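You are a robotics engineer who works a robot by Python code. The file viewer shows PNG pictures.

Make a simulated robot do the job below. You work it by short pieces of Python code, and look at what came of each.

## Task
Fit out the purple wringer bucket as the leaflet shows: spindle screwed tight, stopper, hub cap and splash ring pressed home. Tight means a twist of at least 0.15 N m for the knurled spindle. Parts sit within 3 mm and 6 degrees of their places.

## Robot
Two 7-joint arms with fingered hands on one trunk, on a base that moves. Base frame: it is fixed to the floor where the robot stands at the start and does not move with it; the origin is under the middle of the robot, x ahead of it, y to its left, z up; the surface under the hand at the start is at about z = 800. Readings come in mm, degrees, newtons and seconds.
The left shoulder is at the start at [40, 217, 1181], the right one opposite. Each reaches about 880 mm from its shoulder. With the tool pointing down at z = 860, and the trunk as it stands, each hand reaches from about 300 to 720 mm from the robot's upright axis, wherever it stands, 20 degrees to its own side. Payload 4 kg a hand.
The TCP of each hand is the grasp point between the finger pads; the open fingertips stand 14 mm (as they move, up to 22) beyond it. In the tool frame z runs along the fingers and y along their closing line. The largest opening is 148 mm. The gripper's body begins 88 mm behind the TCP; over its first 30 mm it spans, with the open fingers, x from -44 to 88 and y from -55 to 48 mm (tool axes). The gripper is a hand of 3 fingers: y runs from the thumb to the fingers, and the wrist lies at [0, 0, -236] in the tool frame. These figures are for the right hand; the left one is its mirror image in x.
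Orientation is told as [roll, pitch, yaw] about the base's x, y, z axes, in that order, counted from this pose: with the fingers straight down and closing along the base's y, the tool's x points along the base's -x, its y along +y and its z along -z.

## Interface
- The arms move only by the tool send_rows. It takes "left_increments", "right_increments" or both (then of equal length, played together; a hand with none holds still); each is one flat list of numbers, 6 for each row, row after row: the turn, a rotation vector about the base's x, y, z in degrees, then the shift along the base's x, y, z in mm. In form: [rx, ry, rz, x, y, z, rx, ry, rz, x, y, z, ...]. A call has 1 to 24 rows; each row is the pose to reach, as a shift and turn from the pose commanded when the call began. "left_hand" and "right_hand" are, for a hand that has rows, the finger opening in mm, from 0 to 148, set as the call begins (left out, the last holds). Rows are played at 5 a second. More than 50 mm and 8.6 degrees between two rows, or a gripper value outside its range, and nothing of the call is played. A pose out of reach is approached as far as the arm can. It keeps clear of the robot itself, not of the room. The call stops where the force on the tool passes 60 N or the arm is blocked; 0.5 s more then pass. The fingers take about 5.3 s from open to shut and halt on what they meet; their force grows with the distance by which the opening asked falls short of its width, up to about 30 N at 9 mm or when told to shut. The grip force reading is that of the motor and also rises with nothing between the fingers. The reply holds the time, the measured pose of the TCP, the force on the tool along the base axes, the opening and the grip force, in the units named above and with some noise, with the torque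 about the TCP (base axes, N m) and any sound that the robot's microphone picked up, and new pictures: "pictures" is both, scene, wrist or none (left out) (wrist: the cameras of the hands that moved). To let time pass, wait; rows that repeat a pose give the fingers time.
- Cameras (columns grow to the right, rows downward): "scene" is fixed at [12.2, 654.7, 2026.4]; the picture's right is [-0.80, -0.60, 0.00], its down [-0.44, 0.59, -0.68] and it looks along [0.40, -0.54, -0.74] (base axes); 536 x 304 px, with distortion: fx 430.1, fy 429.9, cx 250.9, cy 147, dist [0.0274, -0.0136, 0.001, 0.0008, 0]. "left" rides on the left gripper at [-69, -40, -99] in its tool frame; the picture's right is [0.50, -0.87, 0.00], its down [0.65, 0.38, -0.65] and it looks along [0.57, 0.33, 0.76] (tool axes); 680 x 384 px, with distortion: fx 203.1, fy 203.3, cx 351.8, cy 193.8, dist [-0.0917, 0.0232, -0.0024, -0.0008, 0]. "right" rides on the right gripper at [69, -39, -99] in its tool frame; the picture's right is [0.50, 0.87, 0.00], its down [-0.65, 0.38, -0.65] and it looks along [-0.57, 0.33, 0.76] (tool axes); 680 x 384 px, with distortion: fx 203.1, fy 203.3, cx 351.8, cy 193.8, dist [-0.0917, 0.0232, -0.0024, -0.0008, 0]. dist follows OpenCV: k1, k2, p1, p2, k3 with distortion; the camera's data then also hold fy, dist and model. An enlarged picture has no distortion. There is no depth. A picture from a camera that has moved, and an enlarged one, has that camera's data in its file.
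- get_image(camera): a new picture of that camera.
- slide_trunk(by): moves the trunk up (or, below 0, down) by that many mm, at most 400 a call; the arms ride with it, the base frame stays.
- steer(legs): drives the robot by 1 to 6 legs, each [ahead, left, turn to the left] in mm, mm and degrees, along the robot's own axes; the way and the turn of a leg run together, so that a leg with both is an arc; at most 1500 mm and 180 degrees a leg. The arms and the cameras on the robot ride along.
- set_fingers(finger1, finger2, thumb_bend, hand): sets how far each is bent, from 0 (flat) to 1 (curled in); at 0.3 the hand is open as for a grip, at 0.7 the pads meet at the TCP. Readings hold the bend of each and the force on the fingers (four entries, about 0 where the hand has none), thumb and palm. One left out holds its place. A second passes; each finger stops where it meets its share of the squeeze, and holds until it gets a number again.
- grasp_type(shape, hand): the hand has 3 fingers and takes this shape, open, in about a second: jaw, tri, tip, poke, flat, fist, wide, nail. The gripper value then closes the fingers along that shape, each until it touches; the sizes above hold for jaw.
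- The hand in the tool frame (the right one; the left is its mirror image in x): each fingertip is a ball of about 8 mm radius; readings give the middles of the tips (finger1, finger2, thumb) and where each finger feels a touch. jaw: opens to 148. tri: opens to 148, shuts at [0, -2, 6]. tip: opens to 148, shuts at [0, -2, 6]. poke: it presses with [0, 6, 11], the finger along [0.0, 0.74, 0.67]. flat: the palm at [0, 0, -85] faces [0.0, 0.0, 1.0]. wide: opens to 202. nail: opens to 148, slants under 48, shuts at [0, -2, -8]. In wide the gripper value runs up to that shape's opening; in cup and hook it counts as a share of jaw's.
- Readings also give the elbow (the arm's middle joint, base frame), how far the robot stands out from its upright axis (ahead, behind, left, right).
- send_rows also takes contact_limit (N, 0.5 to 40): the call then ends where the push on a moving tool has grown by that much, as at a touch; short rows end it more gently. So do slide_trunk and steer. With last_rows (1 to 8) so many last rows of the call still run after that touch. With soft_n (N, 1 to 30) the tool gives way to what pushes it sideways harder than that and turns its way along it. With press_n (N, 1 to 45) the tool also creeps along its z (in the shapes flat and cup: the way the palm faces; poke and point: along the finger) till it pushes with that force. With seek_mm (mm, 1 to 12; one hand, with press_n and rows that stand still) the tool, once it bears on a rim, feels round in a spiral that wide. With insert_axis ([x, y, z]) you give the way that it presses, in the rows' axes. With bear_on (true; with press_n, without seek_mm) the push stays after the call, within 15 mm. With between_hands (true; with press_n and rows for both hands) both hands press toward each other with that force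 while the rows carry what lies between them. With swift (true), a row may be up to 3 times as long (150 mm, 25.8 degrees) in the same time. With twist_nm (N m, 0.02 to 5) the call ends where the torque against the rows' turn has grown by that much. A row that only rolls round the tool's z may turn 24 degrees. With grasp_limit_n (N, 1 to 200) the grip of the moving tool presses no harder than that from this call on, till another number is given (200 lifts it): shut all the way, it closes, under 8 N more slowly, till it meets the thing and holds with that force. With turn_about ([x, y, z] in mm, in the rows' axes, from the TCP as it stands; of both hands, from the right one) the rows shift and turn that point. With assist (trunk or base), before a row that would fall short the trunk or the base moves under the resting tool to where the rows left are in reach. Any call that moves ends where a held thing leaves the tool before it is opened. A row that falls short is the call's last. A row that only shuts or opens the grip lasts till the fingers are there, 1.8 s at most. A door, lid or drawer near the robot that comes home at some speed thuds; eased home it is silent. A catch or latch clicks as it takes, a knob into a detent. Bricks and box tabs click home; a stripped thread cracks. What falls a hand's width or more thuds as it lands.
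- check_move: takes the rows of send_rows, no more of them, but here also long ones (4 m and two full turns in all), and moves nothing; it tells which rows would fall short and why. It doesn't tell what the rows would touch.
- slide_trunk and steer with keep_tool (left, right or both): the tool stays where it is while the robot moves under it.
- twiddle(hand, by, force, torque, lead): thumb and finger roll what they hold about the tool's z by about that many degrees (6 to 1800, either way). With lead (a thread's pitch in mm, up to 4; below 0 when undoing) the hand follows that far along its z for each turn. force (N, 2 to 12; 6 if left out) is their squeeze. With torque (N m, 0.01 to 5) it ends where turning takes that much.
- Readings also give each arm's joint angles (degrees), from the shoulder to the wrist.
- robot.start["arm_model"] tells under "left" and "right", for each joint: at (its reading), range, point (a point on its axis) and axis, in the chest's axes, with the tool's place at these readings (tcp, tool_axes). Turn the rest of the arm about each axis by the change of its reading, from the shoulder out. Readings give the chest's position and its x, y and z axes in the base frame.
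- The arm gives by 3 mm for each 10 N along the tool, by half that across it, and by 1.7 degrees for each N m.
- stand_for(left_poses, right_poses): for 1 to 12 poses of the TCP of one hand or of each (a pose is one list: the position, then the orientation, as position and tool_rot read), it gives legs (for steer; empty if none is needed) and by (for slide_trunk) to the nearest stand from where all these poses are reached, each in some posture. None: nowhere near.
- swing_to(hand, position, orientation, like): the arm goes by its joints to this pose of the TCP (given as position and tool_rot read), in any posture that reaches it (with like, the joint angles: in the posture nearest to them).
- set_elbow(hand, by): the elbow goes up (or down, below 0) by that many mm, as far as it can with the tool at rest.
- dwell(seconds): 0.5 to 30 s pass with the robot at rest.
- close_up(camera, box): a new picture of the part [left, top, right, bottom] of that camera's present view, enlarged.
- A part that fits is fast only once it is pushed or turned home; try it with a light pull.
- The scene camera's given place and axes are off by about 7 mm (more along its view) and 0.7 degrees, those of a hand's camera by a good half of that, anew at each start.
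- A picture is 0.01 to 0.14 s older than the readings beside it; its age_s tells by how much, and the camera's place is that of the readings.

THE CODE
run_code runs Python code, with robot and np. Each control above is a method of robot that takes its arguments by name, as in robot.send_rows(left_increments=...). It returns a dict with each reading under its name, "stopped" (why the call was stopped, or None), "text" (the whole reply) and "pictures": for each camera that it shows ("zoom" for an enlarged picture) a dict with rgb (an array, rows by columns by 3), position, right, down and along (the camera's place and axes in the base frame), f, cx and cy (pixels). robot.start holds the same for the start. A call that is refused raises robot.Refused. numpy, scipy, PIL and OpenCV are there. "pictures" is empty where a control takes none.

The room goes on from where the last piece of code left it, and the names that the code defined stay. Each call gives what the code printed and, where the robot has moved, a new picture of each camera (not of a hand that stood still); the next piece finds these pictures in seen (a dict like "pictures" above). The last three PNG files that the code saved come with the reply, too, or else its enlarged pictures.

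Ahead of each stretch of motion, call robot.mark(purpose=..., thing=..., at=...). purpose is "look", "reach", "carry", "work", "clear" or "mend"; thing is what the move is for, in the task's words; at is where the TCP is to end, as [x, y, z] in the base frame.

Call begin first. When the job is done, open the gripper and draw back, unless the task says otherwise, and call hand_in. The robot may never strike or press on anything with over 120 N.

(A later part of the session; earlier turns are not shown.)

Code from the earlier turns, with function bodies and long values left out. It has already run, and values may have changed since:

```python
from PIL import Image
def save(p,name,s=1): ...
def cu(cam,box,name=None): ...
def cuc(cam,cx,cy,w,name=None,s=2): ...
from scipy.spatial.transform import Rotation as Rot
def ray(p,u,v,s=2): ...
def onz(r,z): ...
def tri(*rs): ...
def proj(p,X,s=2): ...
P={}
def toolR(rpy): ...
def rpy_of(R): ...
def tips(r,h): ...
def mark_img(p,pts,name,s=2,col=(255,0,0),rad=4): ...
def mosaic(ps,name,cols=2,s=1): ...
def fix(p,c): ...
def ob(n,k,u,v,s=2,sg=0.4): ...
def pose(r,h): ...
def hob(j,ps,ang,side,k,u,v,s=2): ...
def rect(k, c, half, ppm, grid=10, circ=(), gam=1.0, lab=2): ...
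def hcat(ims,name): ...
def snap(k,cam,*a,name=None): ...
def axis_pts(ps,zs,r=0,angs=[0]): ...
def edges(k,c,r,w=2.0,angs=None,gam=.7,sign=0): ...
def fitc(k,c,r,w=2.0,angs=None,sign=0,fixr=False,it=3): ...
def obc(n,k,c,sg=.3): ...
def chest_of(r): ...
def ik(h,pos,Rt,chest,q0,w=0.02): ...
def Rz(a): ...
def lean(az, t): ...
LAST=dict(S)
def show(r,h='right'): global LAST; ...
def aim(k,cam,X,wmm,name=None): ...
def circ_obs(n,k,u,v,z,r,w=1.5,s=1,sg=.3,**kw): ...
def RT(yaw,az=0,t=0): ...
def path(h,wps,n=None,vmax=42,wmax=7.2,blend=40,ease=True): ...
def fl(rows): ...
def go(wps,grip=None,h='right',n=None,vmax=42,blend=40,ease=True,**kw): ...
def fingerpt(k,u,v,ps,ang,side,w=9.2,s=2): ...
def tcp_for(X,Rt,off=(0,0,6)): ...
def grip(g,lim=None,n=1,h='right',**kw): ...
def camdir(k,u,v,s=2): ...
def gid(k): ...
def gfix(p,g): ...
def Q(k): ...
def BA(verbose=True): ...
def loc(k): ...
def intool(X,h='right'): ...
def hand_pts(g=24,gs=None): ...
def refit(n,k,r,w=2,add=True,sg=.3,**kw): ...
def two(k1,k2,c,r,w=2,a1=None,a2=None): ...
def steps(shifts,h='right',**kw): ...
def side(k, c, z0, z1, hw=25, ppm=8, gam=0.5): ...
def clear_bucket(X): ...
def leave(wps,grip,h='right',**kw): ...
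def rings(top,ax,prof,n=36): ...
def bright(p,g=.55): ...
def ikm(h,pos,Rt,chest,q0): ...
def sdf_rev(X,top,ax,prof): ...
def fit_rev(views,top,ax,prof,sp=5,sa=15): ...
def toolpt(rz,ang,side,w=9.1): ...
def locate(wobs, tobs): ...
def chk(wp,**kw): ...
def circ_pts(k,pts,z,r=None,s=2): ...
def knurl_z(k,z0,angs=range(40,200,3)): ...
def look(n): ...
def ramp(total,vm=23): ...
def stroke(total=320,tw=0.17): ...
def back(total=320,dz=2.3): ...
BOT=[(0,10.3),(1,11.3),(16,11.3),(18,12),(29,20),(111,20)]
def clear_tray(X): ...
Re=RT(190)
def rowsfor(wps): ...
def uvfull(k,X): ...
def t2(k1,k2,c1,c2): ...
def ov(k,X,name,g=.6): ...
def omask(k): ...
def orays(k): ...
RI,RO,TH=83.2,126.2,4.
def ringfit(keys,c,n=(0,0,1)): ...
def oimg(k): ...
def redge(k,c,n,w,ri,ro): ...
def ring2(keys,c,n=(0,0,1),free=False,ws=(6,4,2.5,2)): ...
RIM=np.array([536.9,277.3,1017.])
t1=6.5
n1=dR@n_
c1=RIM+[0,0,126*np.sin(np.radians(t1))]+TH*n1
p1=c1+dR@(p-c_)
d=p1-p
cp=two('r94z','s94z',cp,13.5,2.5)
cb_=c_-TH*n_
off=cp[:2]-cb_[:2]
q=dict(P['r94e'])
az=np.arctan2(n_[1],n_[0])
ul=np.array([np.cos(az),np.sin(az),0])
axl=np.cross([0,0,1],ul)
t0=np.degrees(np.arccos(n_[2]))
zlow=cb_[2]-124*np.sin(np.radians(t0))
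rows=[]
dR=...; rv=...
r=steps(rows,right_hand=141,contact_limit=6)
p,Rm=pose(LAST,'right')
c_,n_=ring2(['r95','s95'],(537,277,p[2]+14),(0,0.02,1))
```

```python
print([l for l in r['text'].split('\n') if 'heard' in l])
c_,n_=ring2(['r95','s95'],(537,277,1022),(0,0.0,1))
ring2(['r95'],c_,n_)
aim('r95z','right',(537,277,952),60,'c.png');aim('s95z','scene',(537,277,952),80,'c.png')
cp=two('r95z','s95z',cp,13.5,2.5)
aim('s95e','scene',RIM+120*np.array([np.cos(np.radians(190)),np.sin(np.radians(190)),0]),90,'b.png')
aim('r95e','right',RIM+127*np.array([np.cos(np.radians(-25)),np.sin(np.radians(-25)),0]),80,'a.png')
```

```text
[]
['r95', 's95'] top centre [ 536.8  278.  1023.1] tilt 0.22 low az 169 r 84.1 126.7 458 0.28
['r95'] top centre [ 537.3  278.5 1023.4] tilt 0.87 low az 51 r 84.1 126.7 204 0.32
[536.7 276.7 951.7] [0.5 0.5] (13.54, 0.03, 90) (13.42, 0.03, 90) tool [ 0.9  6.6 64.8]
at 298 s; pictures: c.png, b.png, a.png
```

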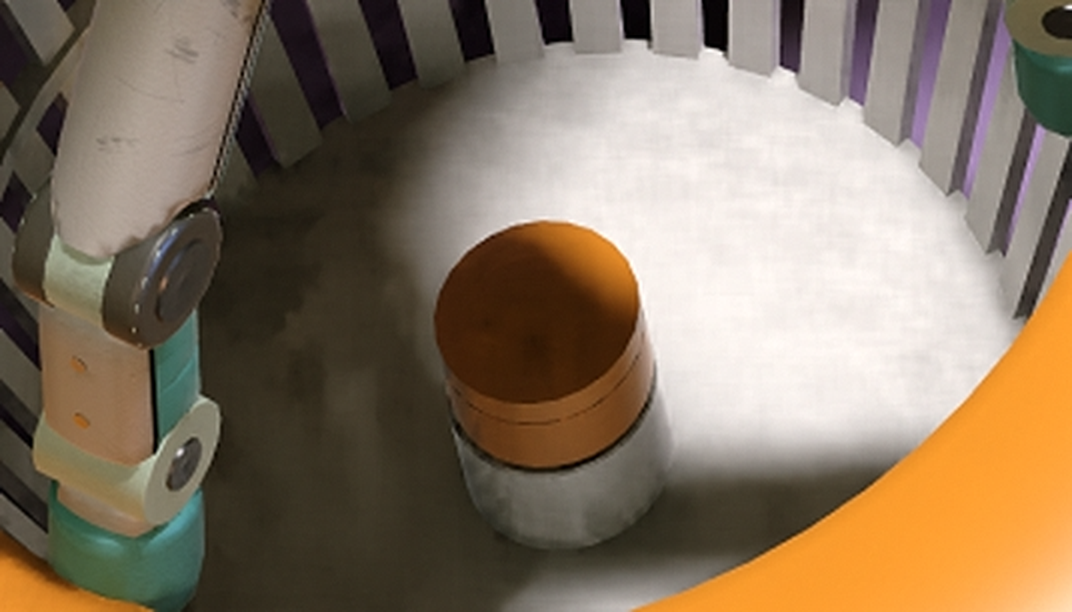

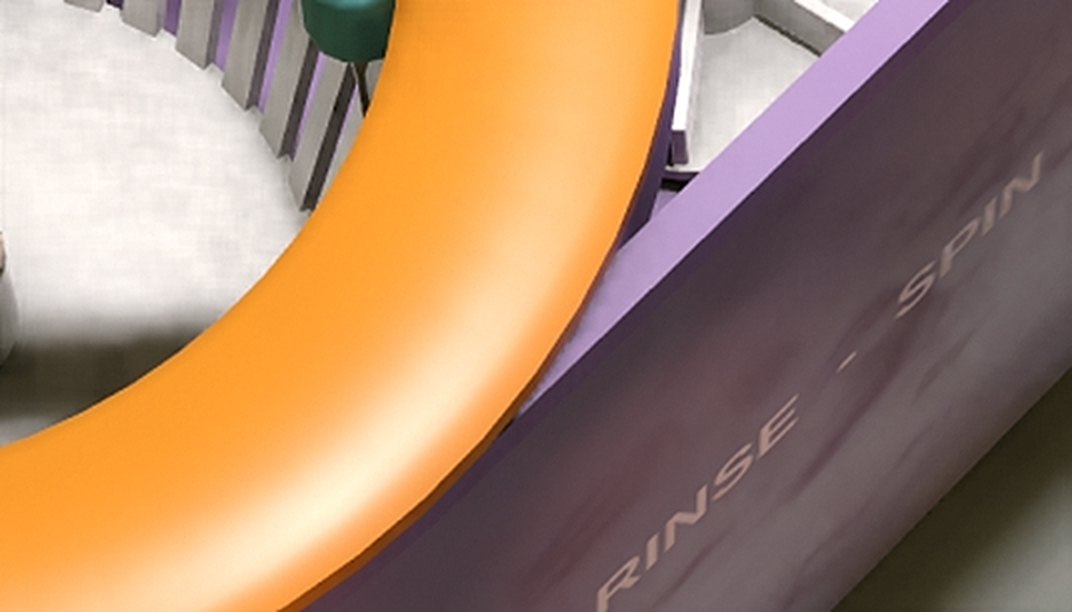

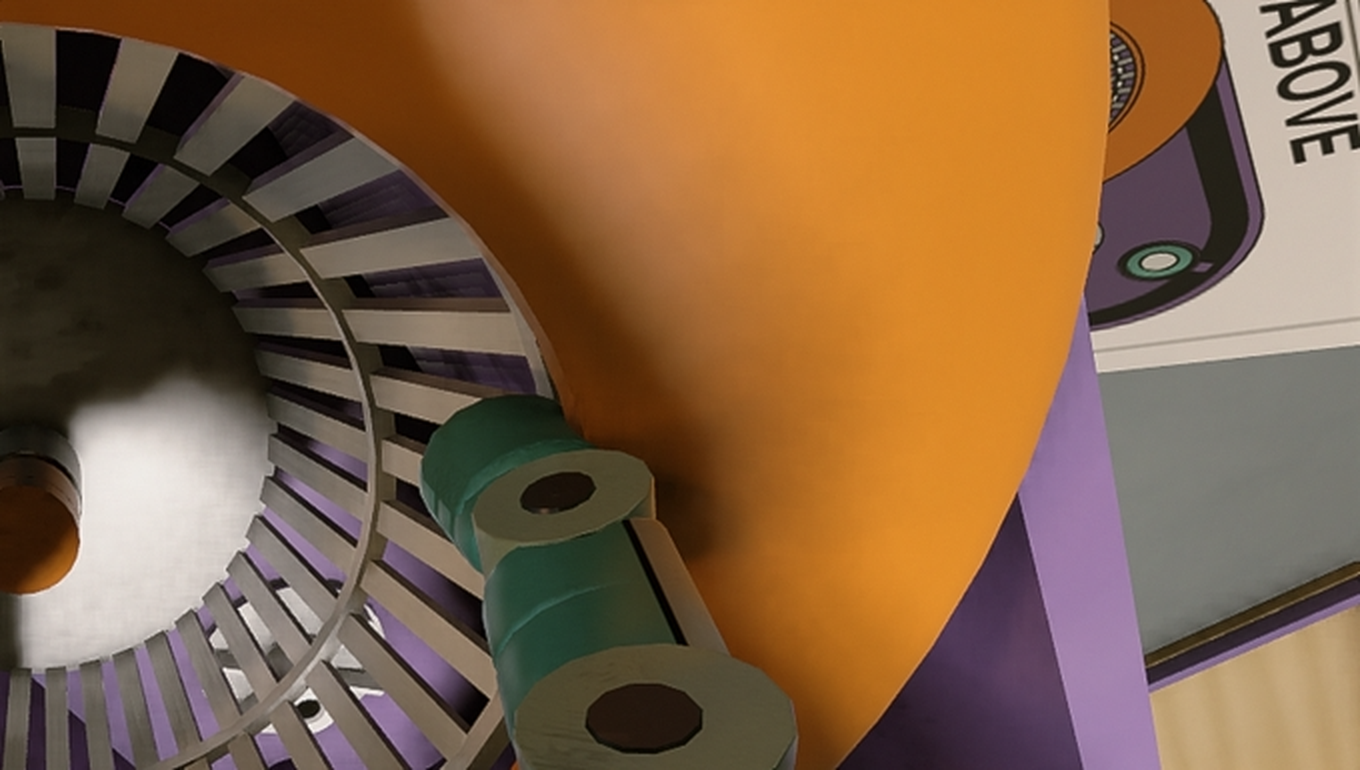

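```python
robot.mark(purpose='reach',thing='splash ring',at=[536,279.5,1046])
r=leave([((536,279.5,1046),Re)],122,vmax=14)
r=show(robot.grasp_type(shape='wide',hand='right'))
p,Rm=pose(LAST,'right')
aim('r96','right',RIM,270,'a.png')
aim('s96','scene',RIM,250,'b.png')
c_,n_=ring2(['r96','s96'],c_,n_)
print(intool(c_))
```

```text
stopped: None t 300.0
{'position': [534.9, 281.6, 1043.9], 'tool_rot': [0.1, 0.1, -170.2], 'contact_force': [0.3, 0.5, 0.6], 'torque': [0.02, 0.01, 0.04], 'finger_gap': 120.4, 'gripper_force': 0.0, 'shape': 'jaw', 'bend': [0.37, 0.37, 0.38], 'finger forces': [0.1, 0.1, 0.0, 0.1, 0.0, 0.0], 'fingertips': [[59.3, 35.0, 5.4], [-60.3, 34.3, 5.6], [0.2, -68.3, 6.2]], 'joint angles': [87.5, 10.8, -77.5, 63.0, -140.9, 123.4, -49.5], 'elbow': [515.0, -0.3, 1241.3]}
{"right joints allow a turn about the tool's z of": [230.0, -130.0]}
stopped: None t 300.9
{'position': [534.9, 281.6, 1044.0], 'tool_rot': [0.0, 0.1, -170.2], 'contact_force': [0.6, 0.8, 0.0], 'torque': [0.0, 0.01, 0.03], 'finger_gap': 200.6, 'gripper_force': 0.0, 'shape': 'wide', 'bend': [0.06, 0.06, 0.0], 'finger forces': [0.1, 0.0, 0.0, 0.0, 0.0, 0.1], 'fingertips': [[94.4, 55.4, -10.5], [-93.9, 54.5, -11.1], [0.5, -108.2, -12.8]], 'joint angles': [87.5, 10.8, -77.5, 63.0, -140.9, 123.4, -49.4], 'elbow': [515.0, -0.3, 1241.3]}
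['r96', 's96'] top centre [ 536.8  277.2 1022.1] tilt 0.79 low az 54 r 84.1 126.7 525 0.38
[ 1.1  4.6 21.9]
at 301 s; pictures: scene, right, a.png, b.png
```

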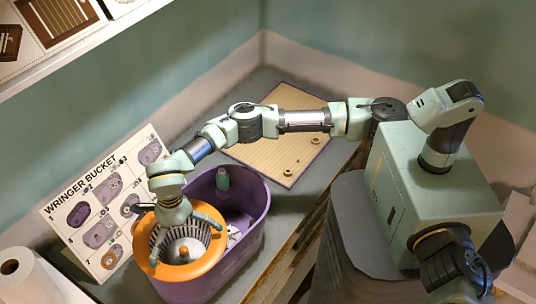

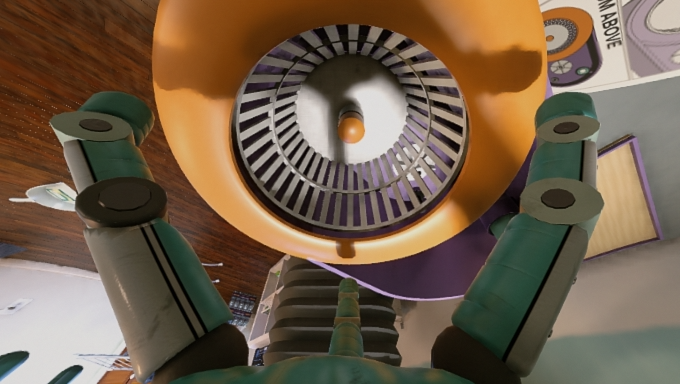

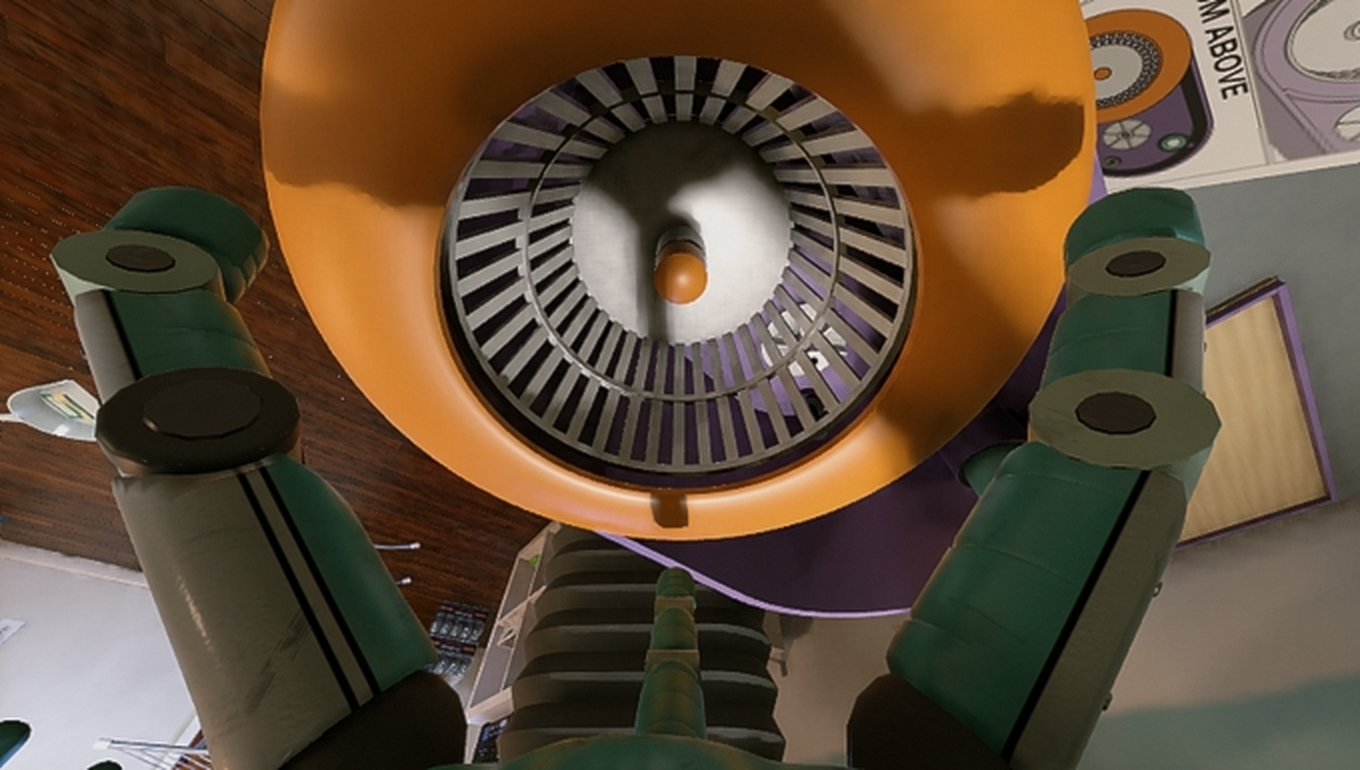

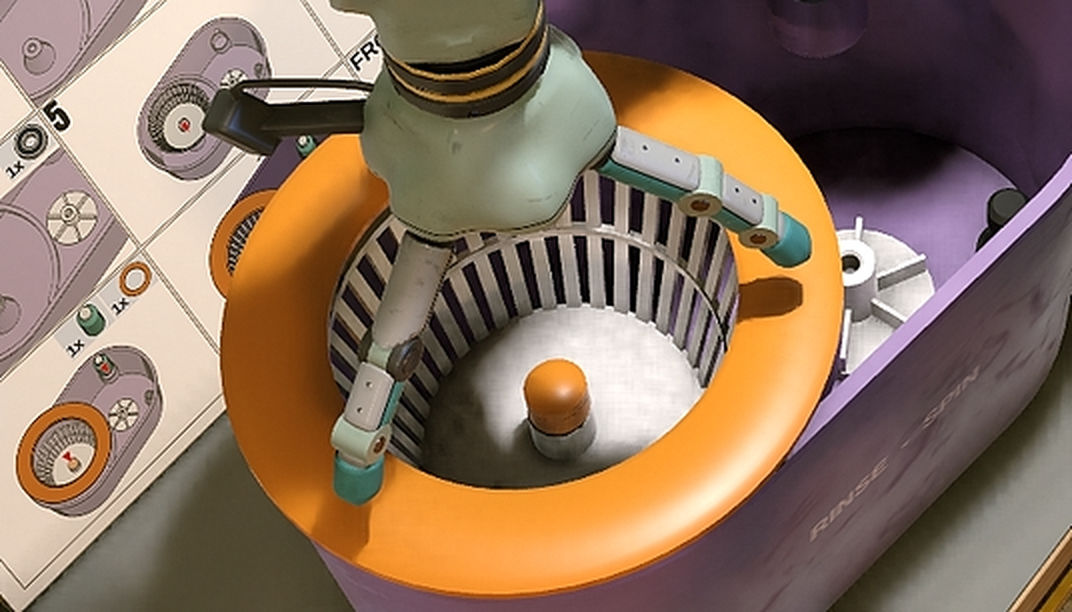

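```python
robot.mark(purpose='work',thing='splash ring',at=[536,279,1016])
r=steps([[0.5,-1.2,-4]]+[[1,-2.5,-z] for z in (9,14,19,22,24,26,28,30,32,33.5,35,36.5,38,39.5,41)],contact_limit=26)
p,Rm=pose(LAST,'right')
aim('r97','right',RIM,270,'a.png')
aim('s97','scene',RIM,250,'b.png')
c2_,n2_=ring2(['r97','s97'],c_,n_)
```

```text
stopped: None t 304.7
{'position': [538.7, 278.9, 1015.2], 'tool_rot': [0.1, 0.2, -169.9], 'contact_force': [1.7, 1.1, 20.2], 'torque': [-0.39, 0.08, 0.07], 'finger_gap': 200.9, 'gripper_force': 0.0, 'shape': 'wide', 'bend': [0.04, 0.03, 0.0], 'finger forces': [6.8, 8.1, 0.1, 0.1, 4.6, 0.0], 'fingertips': [[95.5, 55.9, -11.9], [-97.6, 55.6, -12.2], [-0.2, -108.9, -14.3]], 'touch': [[95.7, 56.5, -7.1], [-96.9, 54.6, -7.7], [0.5, -108.7, -7.6]], 'joint angles': [84.5, 11.0, -77.9, 62.8, -141.3, 120.1, -48.4], 'elbow': [518.5, -2.3, 1223.7]}
{"right joints allow a turn about the tool's z of": [230.0, -130.0], 'heard': 'snap'}
['r97', 's97'] top centre [ 537.4  276.8 1020.3] tilt 0.21 low az 85 r 84.1 126.7 458 0.32
at 305 s; pictures: scene, right, a.png, b.png
```

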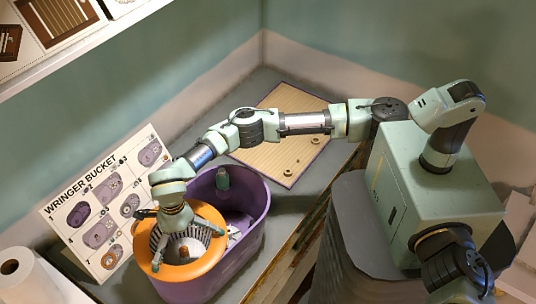

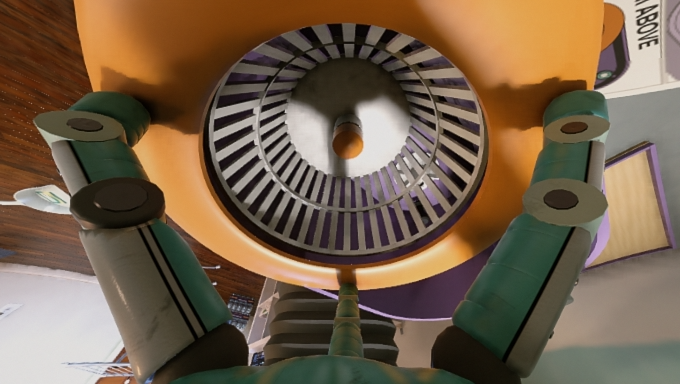

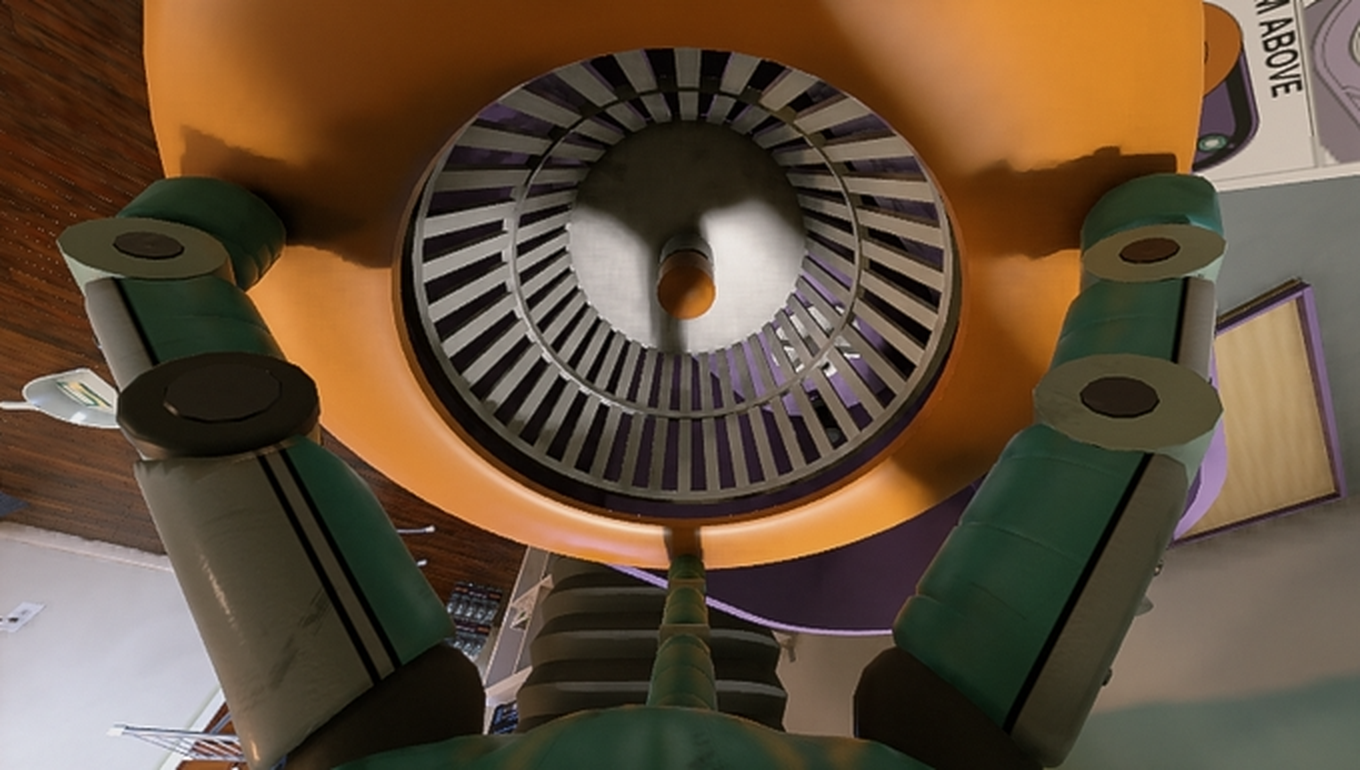

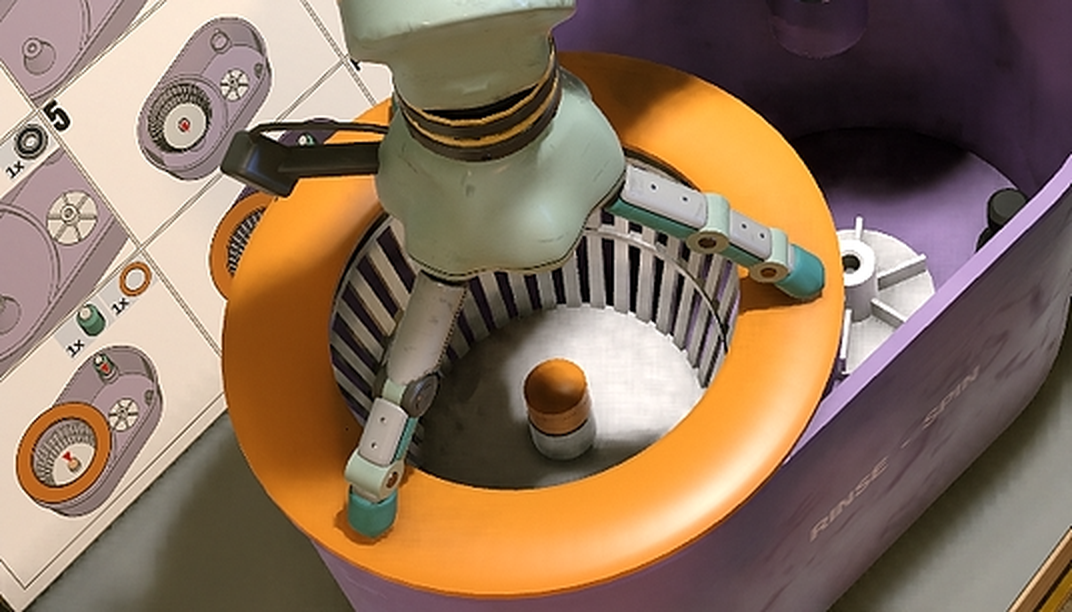

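```python
robot.mark(purpose='reach',thing='splash ring',at=[536.5,279,1020])
r=steps([[0,0,7],[0,0,15],[0,0,21]])
r=steps([[0,0,z] for z in (3,6,9,11.5,13.5,15,16.2,17.2,18,18.5,18.8,19)],right_hand=124)
p,Rm=pose(LAST,'right')
aim('r98','right',RIM,270,'a.png')
aim('s98','scene',RIM,250,'b.png')
c2_,n2_=ring2(['r98','s98'],c2_,n2_);print(intool(c2_))
```

```text
stopped: None t 305.9
{'position': [537.8, 277.2, 1025.3], 'tool_rot': [0.1, 0.1, -170.2], 'contact_force': [0.0, 0.3, 0.5], 'torque': [-0.01, 0.01, -0.01], 'finger_gap': 200.0, 'gripper_force': 0.2, 'shape': 'wide', 'bend': [0.05, 0.06, 0.0], 'finger forces': [0.0, 0.1, 0.1, 0.0, 0.0, 0.1], 'fingertips': [[95.2, 54.8, -11.6], [-94.2, 54.2, -11.1], [-0.3, -108.1, -12.5]], 'joint angles': [85.6, 11.5, -78.0, 64.0, -140.6, 121.0, -47.8], 'elbow': [518.3, -5.7, 1229.5]}
{"right joints allow a turn about the tool's z of": [230.0, -130.0]}
stopped: None t 308.6
{'position': [537.2, 276.6, 1044.4], 'tool_rot': [0.0, 0.0, -170.2], 'contact_force': [-0.1, 0.2, -0.7], 'torque': [-0.01, -0.03, 0.04], 'finger_gap': 121.8, 'gripper_force': 0.0, 'shape': 'wide', 'bend': [0.37, 0.37, 0.37], 'finger forces': [0.0, 0.0, 0.0, 0.1, 0.0, 0.0], 'fingertips': [[61.2, 34.0, 5.4], [-61.2, 35.0, 5.9], [-0.6, -70.1, 5.1]], 'joint angles': [87.9, 11.4, -78.5, 63.8, -139.5, 122.5, -48.6], 'elbow': [523.3, -5.6, 1241.6]}
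{"right joints allow a turn about the tool's z of": [230.0, -130.0]}
['r98', 's98'] top centre [ 537.   277.2 1021.8] tilt 0.3 low az 170 r 84.1 126.7 490 0.27
[-0.1 -0.7 22.6]
at 309 s; pictures: scene, right, a.png, b.png
```

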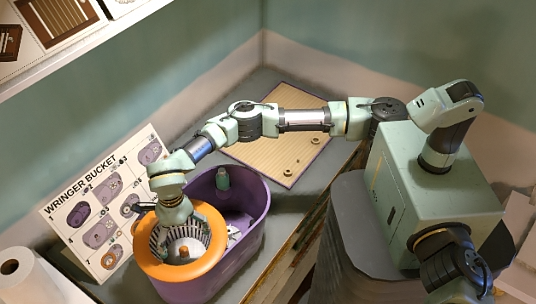

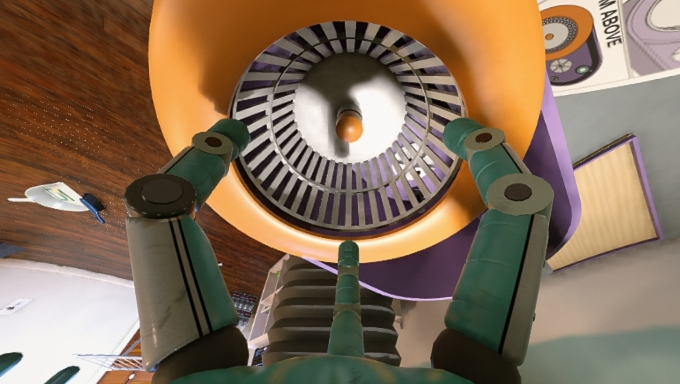

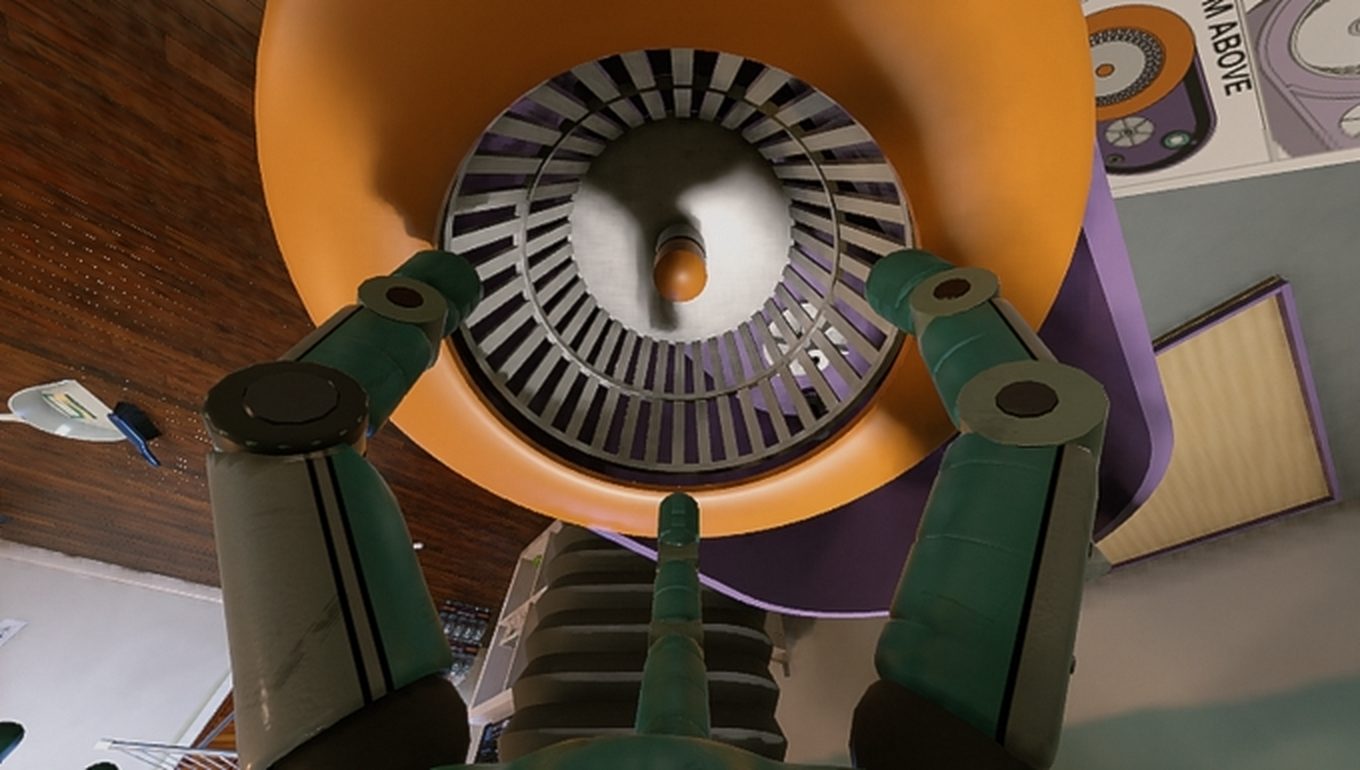

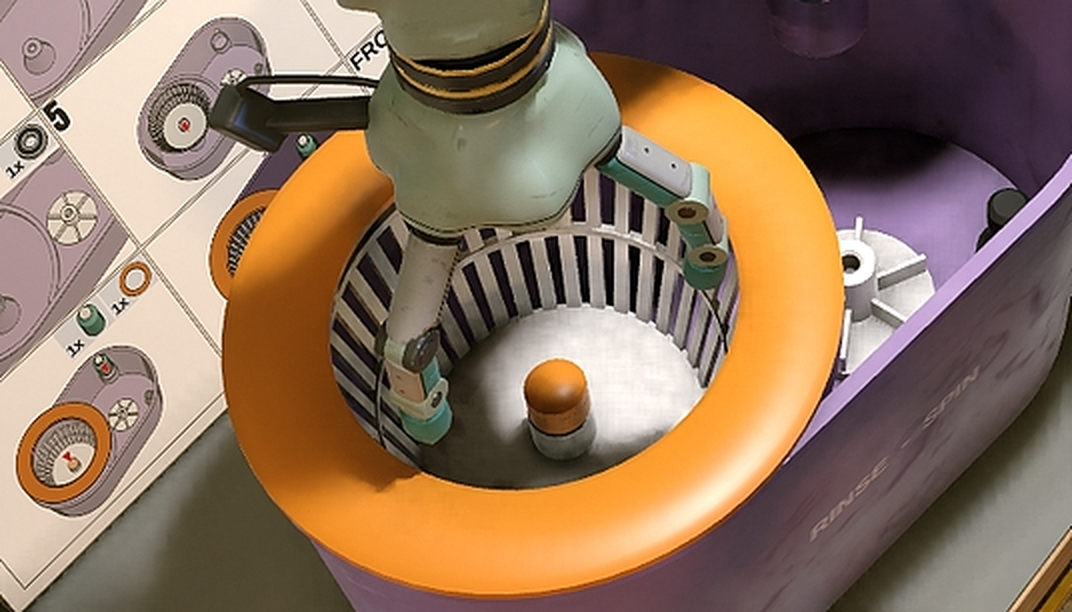

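```python
r=steps([[-.6,1,-5],[-1.3,2.2,-14],[-1.3,2.2,-21],[-1.3,2.2,-24]])
r=grip(143,None,3)
robot.mark(purpose='work',thing='splash ring',at=[536,279,1024])
r=steps([[0,0,2],[0,0,3.5],[0,0,3.5],[0,0,3.5],[0,0,3.5]])
aim('r99','right',RIM,270,'a.png')
aim('s99','scene',RIM,250,'b.png')
c3_,n3_=ring2(['r99','s99'],c2_,n2_)
for k in ('s96','s97','s98','s99'): print(k,fitc(k,c2_,84.1,2,list(range(110,230,2))),fitc(k,c2_,126.7,2,list(range(235,300,1)),fixr=True))
```

```text
stopped: None t 309.8
{'position': [535.5, 279.7, 1020.8], 'tool_rot': [0.1, 0.1, -170.2], 'contact_force': [0.1, -0.6, 0.1], 'torque': [0.01, -0.04, 0.01], 'finger_gap': 121.8, 'gripper_force': 0.0, 'shape': 'wide', 'bend': [0.37, 0.37, 0.37], 'finger forces': [0.1, 0.0, 0.1, 0.0, 0.1, 0.0], 'fingertips': [[61.2, 34.0, 5.4], [-61.2, 35.0, 5.9], [-0.6, -70.1, 5.1]], 'joint angles': [84.7, 10.9, -77.0, 63.5, -142.2, 121.5, -48.2], 'elbow': [521.9, -1.5, 1226.6]}
{"right joints allow a turn about the tool's z of": [230.0, -130.0]}
stopped: None t 311.6
{'position': [535.4, 278.3, 1021.1], 'tool_rot': [0.1, 0.0, -170.1], 'contact_force': [0.2, -4.4, 3.4], 'mean force': [0.59, -3.21, 2.05], 'torque': [-0.05, 0.02, 0.09], 'finger_gap': 140.8, 'gripper_force': 0.1, 'shape': 'wide', 'bend': [0.32, 0.33, 0.33], 'finger forces': [3.4, 5.3, 0.0, 0.0, 10.9, 0.1], 'fingertips': [[67.0, 38.3, 6.8], [-66.6, 38.1, 7.3], [0.0, -75.1, 6.8]], 'touch': [[71.4, 46.4, 5.2], [-75.7, 37.5, 5.4], [-5.2, -83.3, 5.4]], 'joint angles': [84.8, 10.9, -77.1, 63.4, -142.1, 121.5, -48.5], 'elbow': [519.2, -3.4, 1230.5]}
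{'left_mean force': [0.05, 0.15, -0.1], "right joints allow a turn about the tool's z of": [230.0, -130.0]}
stopped: None t 313.2
{'position': [535.4, 278.8, 1021.2], 'tool_rot': [0.1, 0.1, -169.9], 'contact_force': [0.3, -1.7, -4.7], 'mean force': [0.72, -3.68, -4.13], 'torque': [-0.13, 0.16, 0.13], 'finger_gap': 140.3, 'gripper_force': 0.2, 'shape': 'wide', 'bend': [0.32, 0.32, 0.33], 'finger forces': [4.8, 9.0, 0.1, 0.0, 10.3, 0.1], 'fingertips': [[66.9, 39.4, 6.7], [-66.8, 39.1, 7.1], [0.0, -75.1, 6.8]], 'touch': [[70.2, 46.5, 5.7], [-74.8, 38.8, 5.8], [-5.1, -82.7, 6.0]], 'joint angles': [84.8, 11.0, -77.1, 63.7, -142.0, 121.5, -48.4], 'elbow': [518.3, -2.6, 1223.9]}
{'left_mean force': [0.17, -0.02, 0.18], "right joints allow a turn about the tool's z of": [230.0, -130.0]}
['r99', 's99'] top centre [ 536.6  277.2 1021.2] tilt 0.66 low az 22 r 84.1 126.7 470 0.28
s96 (array([ 536.8,  277.5, 1021.8]), 83.77, 0.04, 56) (array([ 536.5,  277.4, 1021.8]), 126.7, 0.07, 64)
s97 (array([ 536.3,  277.4, 1021.8]), 83.68, 0.04, 55) (array([ 536. ,  277.5, 1021.8]), 126.7, 0.08, 65)
s98 (array([ 536.2,  277.5, 1021.8]), 83.58, 0.04, 54) (array([ 536. ,  277.5, 1021.8]), 126.7, 0.09, 63)
s99 (array([ 536.4,  277.4, 1021.8]), 83.84, 0.04, 49) (array([ 536.1,  277.5, 1021.8]), 126.7, 0.07, 65)
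at 313 s; pictures: scene, right, a.png, b.png
```

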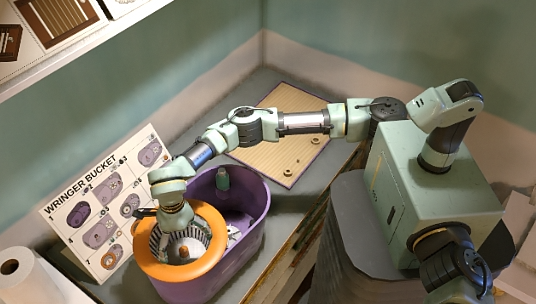

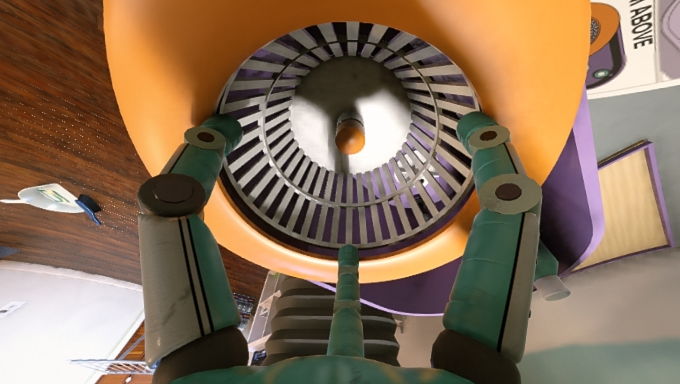

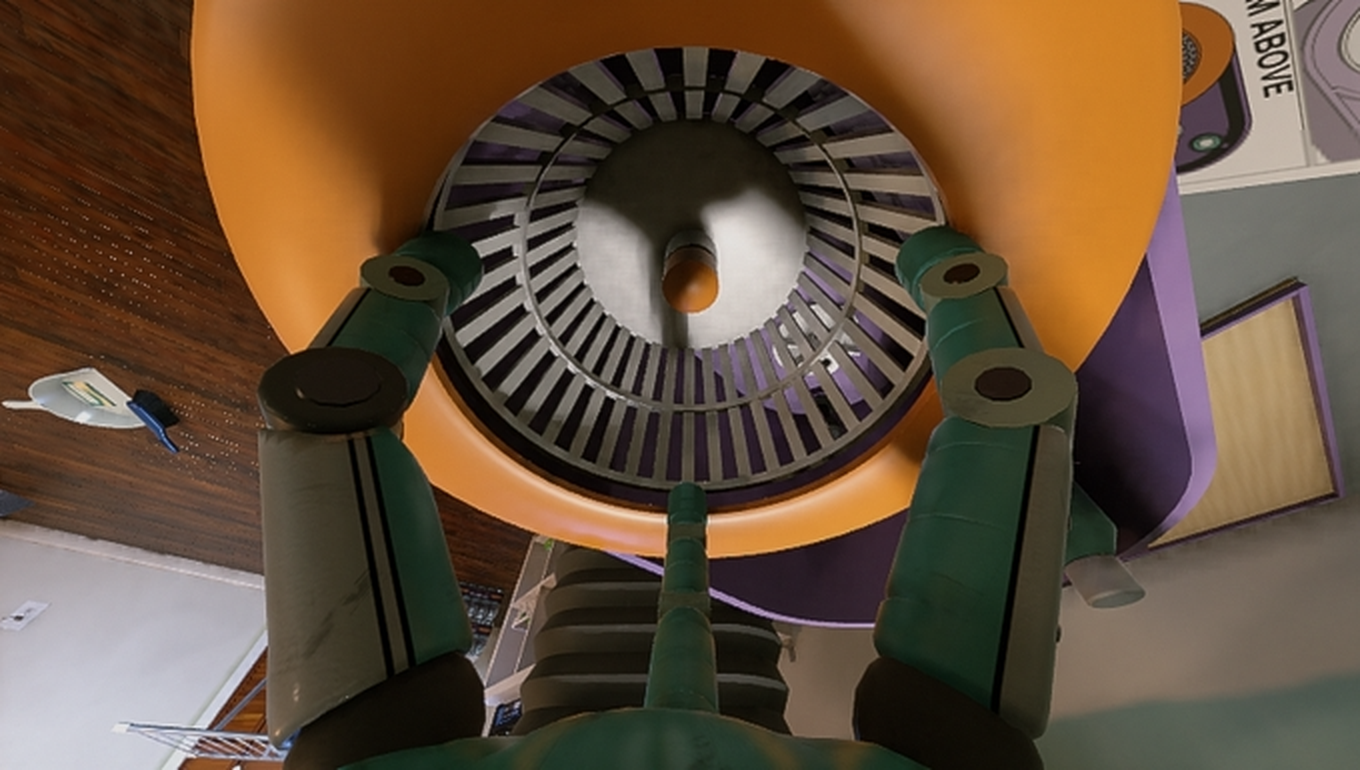

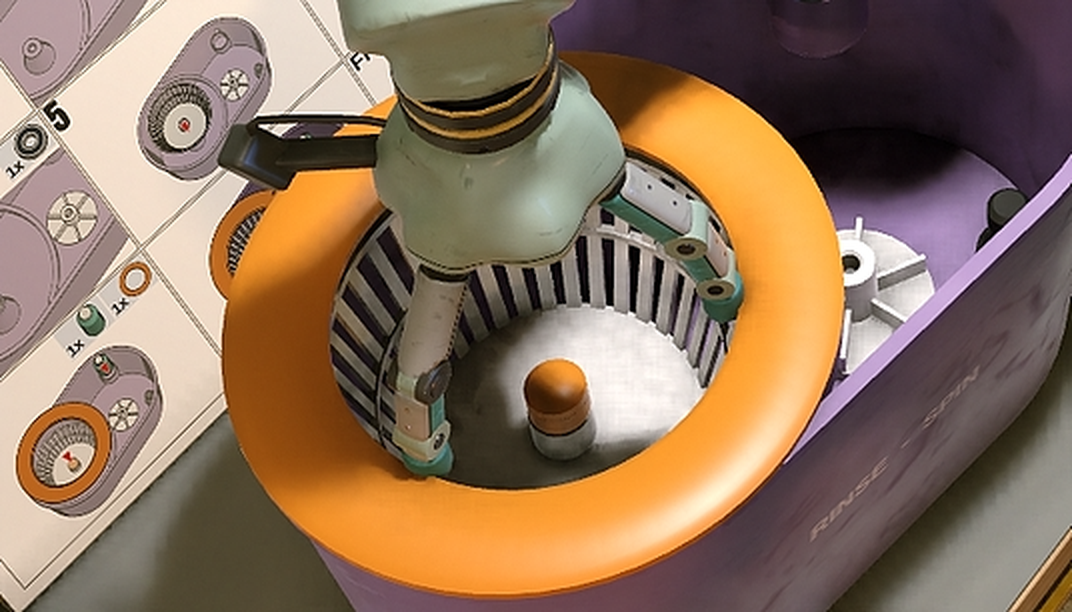

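```python
robot.mark(purpose='clear',thing='splash ring',at=[620,-230,1110])
r=grip(120,None,1)
if max(r['right_finger forces'])>1 or r['right_finger_gap']>130: r=grip(120,None,1)
if max(r['right_finger forces'])<1:
    r=steps([[0,-.5,4],[0,-1,16],[0,-1,36],[0,-1,54],[0,-1,64]])
    wp=[((540,255,1120),None),((590,0,1120),None),((620,-230,1110),Re)]
    if chk(wp,blend=40,vmax=44): r=go(wp,grip=148,blend=40,vmax=44)
aim('sF','scene',(530,190,960),400,'a.png')
aim('sF2','scene',(530,70,930),220,'b.png')
snap('sL','scene',113,205,290,name='c.png')
```

```text
stopped: None t 314.6
{'position': [536.1, 280.8, 1023.2], 'tool_rot': [-0.1, 0.3, -170.1], 'contact_force': [-0.2, -0.4, 0.3], 'mean force': [0.24, -0.44, 0.11], 'torque': [0.01, -0.01, 0.03], 'finger_gap': 116.5, 'gripper_force': 0.0, 'shape': 'wide', 'bend': [0.38, 0.38, 0.39], 'finger forces': [0.0, 0.1, 0.0, 0.0, 0.0, 0.0], 'fingertips': [[57.7, 33.8, 6.1], [-58.0, 34.3, 6.2], [-0.8, -67.7, 6.0]], 'joint angles': [85.1, 10.9, -77.1, 63.5, -142.0, 121.7, -48.4], 'elbow': [516.3, -2.0, 1226.9]}
{'left_mean force': [0.16, 0.11, 0.22], "right joints allow a turn about the tool's z of": [230.0, -130.0]}
stopped: None t 316.1
{'position': [534.6, 278.4, 1089.4], 'tool_rot': [0.0, 0.2, -170.1], 'contact_force': [-1.1, 0.4, 0.2], 'torque': [0.04, -0.01, -0.01], 'finger_gap': 118.2, 'gripper_force': 0.0, 'shape': 'wide', 'bend': [0.38, 0.38, 0.39], 'finger forces': [0.0, 0.0, 0.1, 0.0, 0.0, 0.0], 'fingertips': [[57.7, 33.8, 6.1], [-58.8, 34.4, 6.0], [-0.8, -67.7, 6.0]], 'joint angles': [92.5, 10.7, -78.8, 62.1, -138.4, 126.5, -51.3], 'elbow': [518.4, -1.3, 1275.9]}
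{"right joints allow a turn about the tool's z of": [230.0, -130.0]}
15 0.0 40.6 every row is in reach
stopped: None t 320.2
{'position': [620.0, -228.8, 1109.7], 'tool_rot': [-0.1, 0.2, -170.1], 'contact_force': [1.7, 0.0, 0.1], 'torque': [-0.03, 0.0, 0.01], 'finger_gap': 148.0, 'gripper_force': 0.0, 'shape': 'wide', 'bend': [0.3, 0.29, 0.3], 'finger forces': [0.0, 0.0, 0.0, 0.0, 0.0, 0.1], 'fingertips': [[70.8, 40.3, 6.4], [-71.0, 41.0, 6.1], [0.3, -81.5, 5.7]], 'joint angles': [95.9, 89.7, -77.4, 114.5, -133.0, 135.5, -82.5], 'elbow': [487.1, -468.0, 1261.5]}
{"right joints allow a turn about the tool's z of": [250.0, -80.0]}
at 320 s; pictures: scene, right, a.png, b.png, c.png
```

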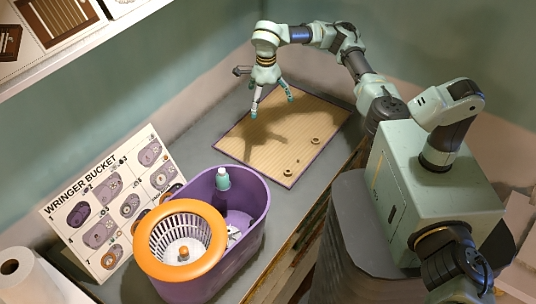

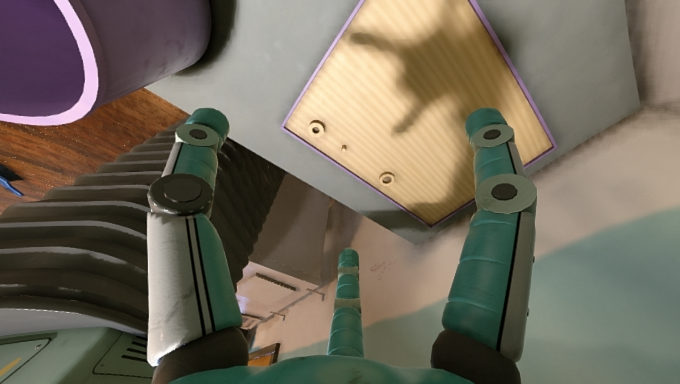

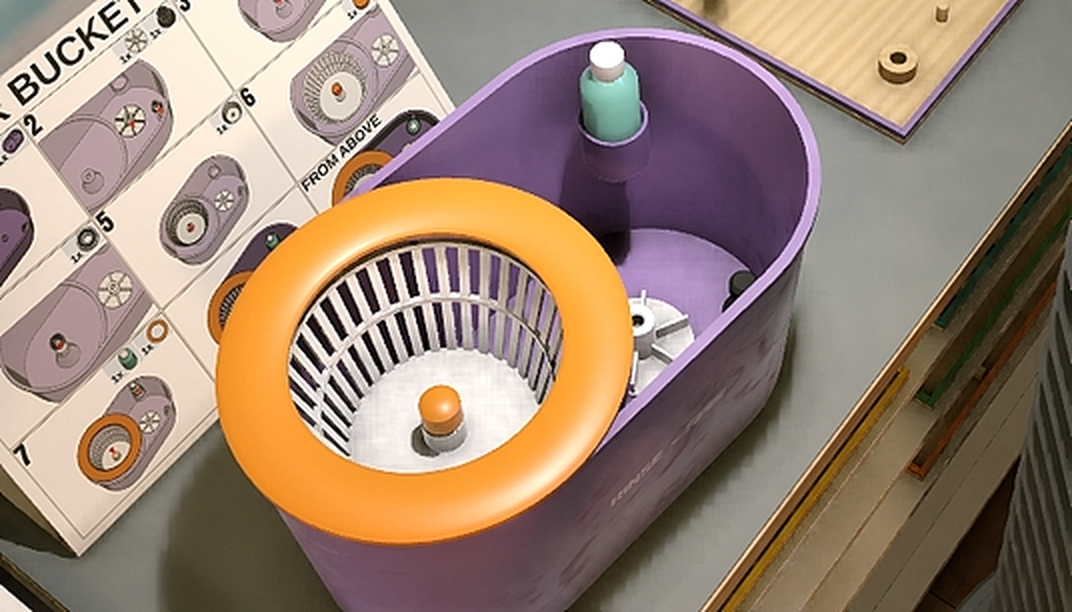

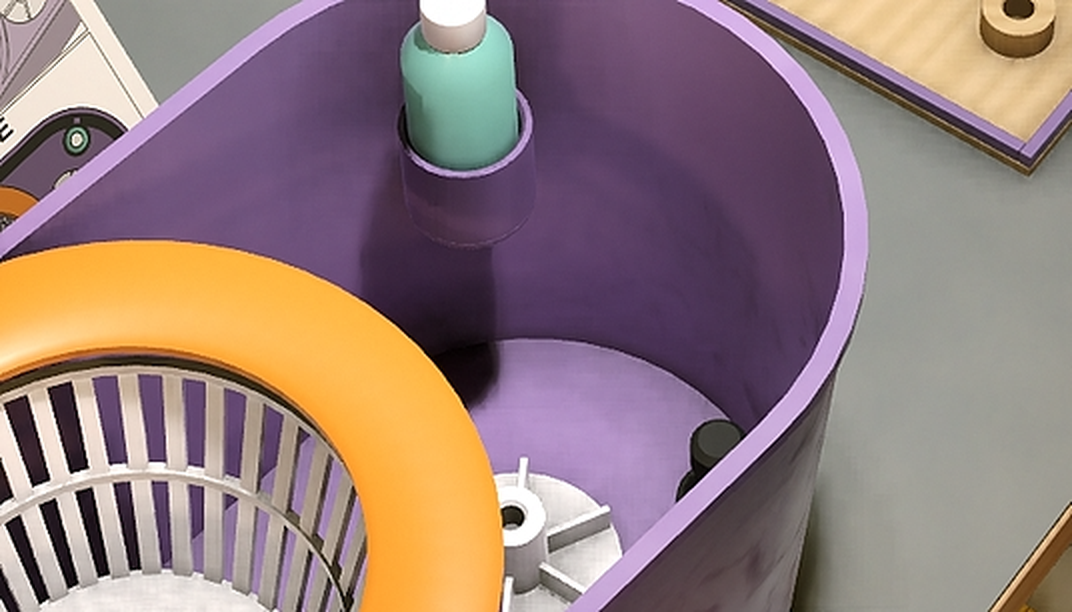

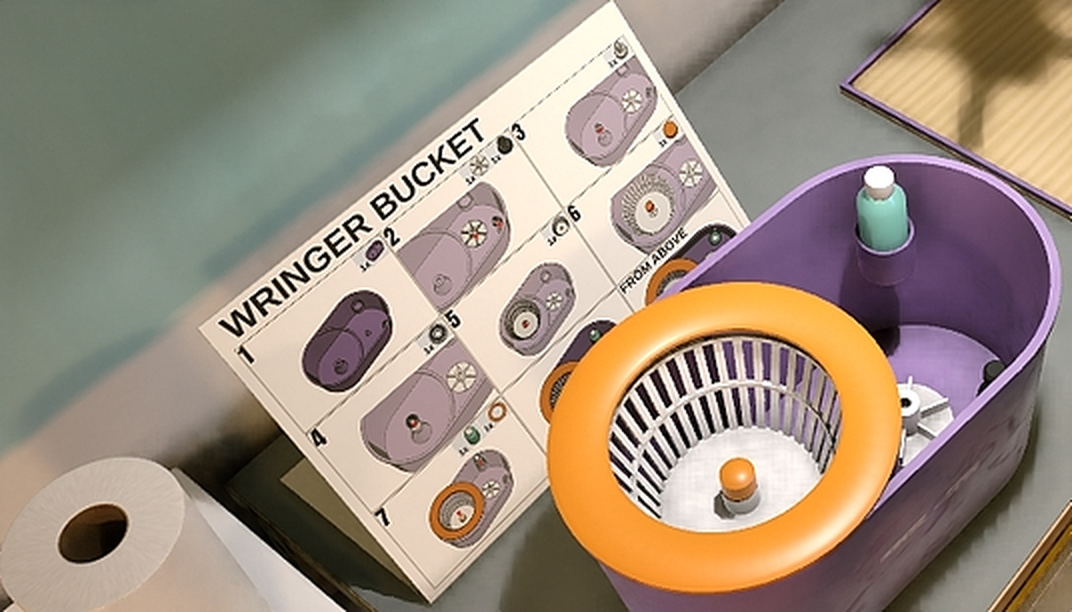

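```python
a=robot.start['pictures']['scene']['rgb'];b=robot.get_image(camera='scene')['pictures']['scene']['rgb']
Image.fromarray(((a.astype(int)+b)//2).astype(np.uint8)).resize((1340,760),Image.LANCZOS).save('a.png')
print(fitc('sF',c2_,84.1,2,list(range(60,230,2))))
t_,a_=fit_rev([('r85',[(503,440),(515,340),(528,270),(843,290),(851,370),(857,430),(559,590),(790,580),(675,684),(600,655),(750,656)]),('sF2',[(401,50),(404,100),(408,140),(515,45),(517,90),(519,130),(420,10),(486,10)])],(580,45,1044),[0,0,1],BOT)
```

```text
(array([ 536.8,  277.3, 1021.8]), 83.95, 0.11, 67)
res [-0.1  0.7  1.1  1.1  0.5  0.1  0.3  0.2  0.2 -0.1 -0.1 -0.2  0.3  0.2  0.7  0.5  0.3  0.4 -0. ]
top [ 581.3   45.4 1045. ] end [582.3  45.2 934. ] tilt 0.5 az 170
at 320 s; pictures: a.png
```

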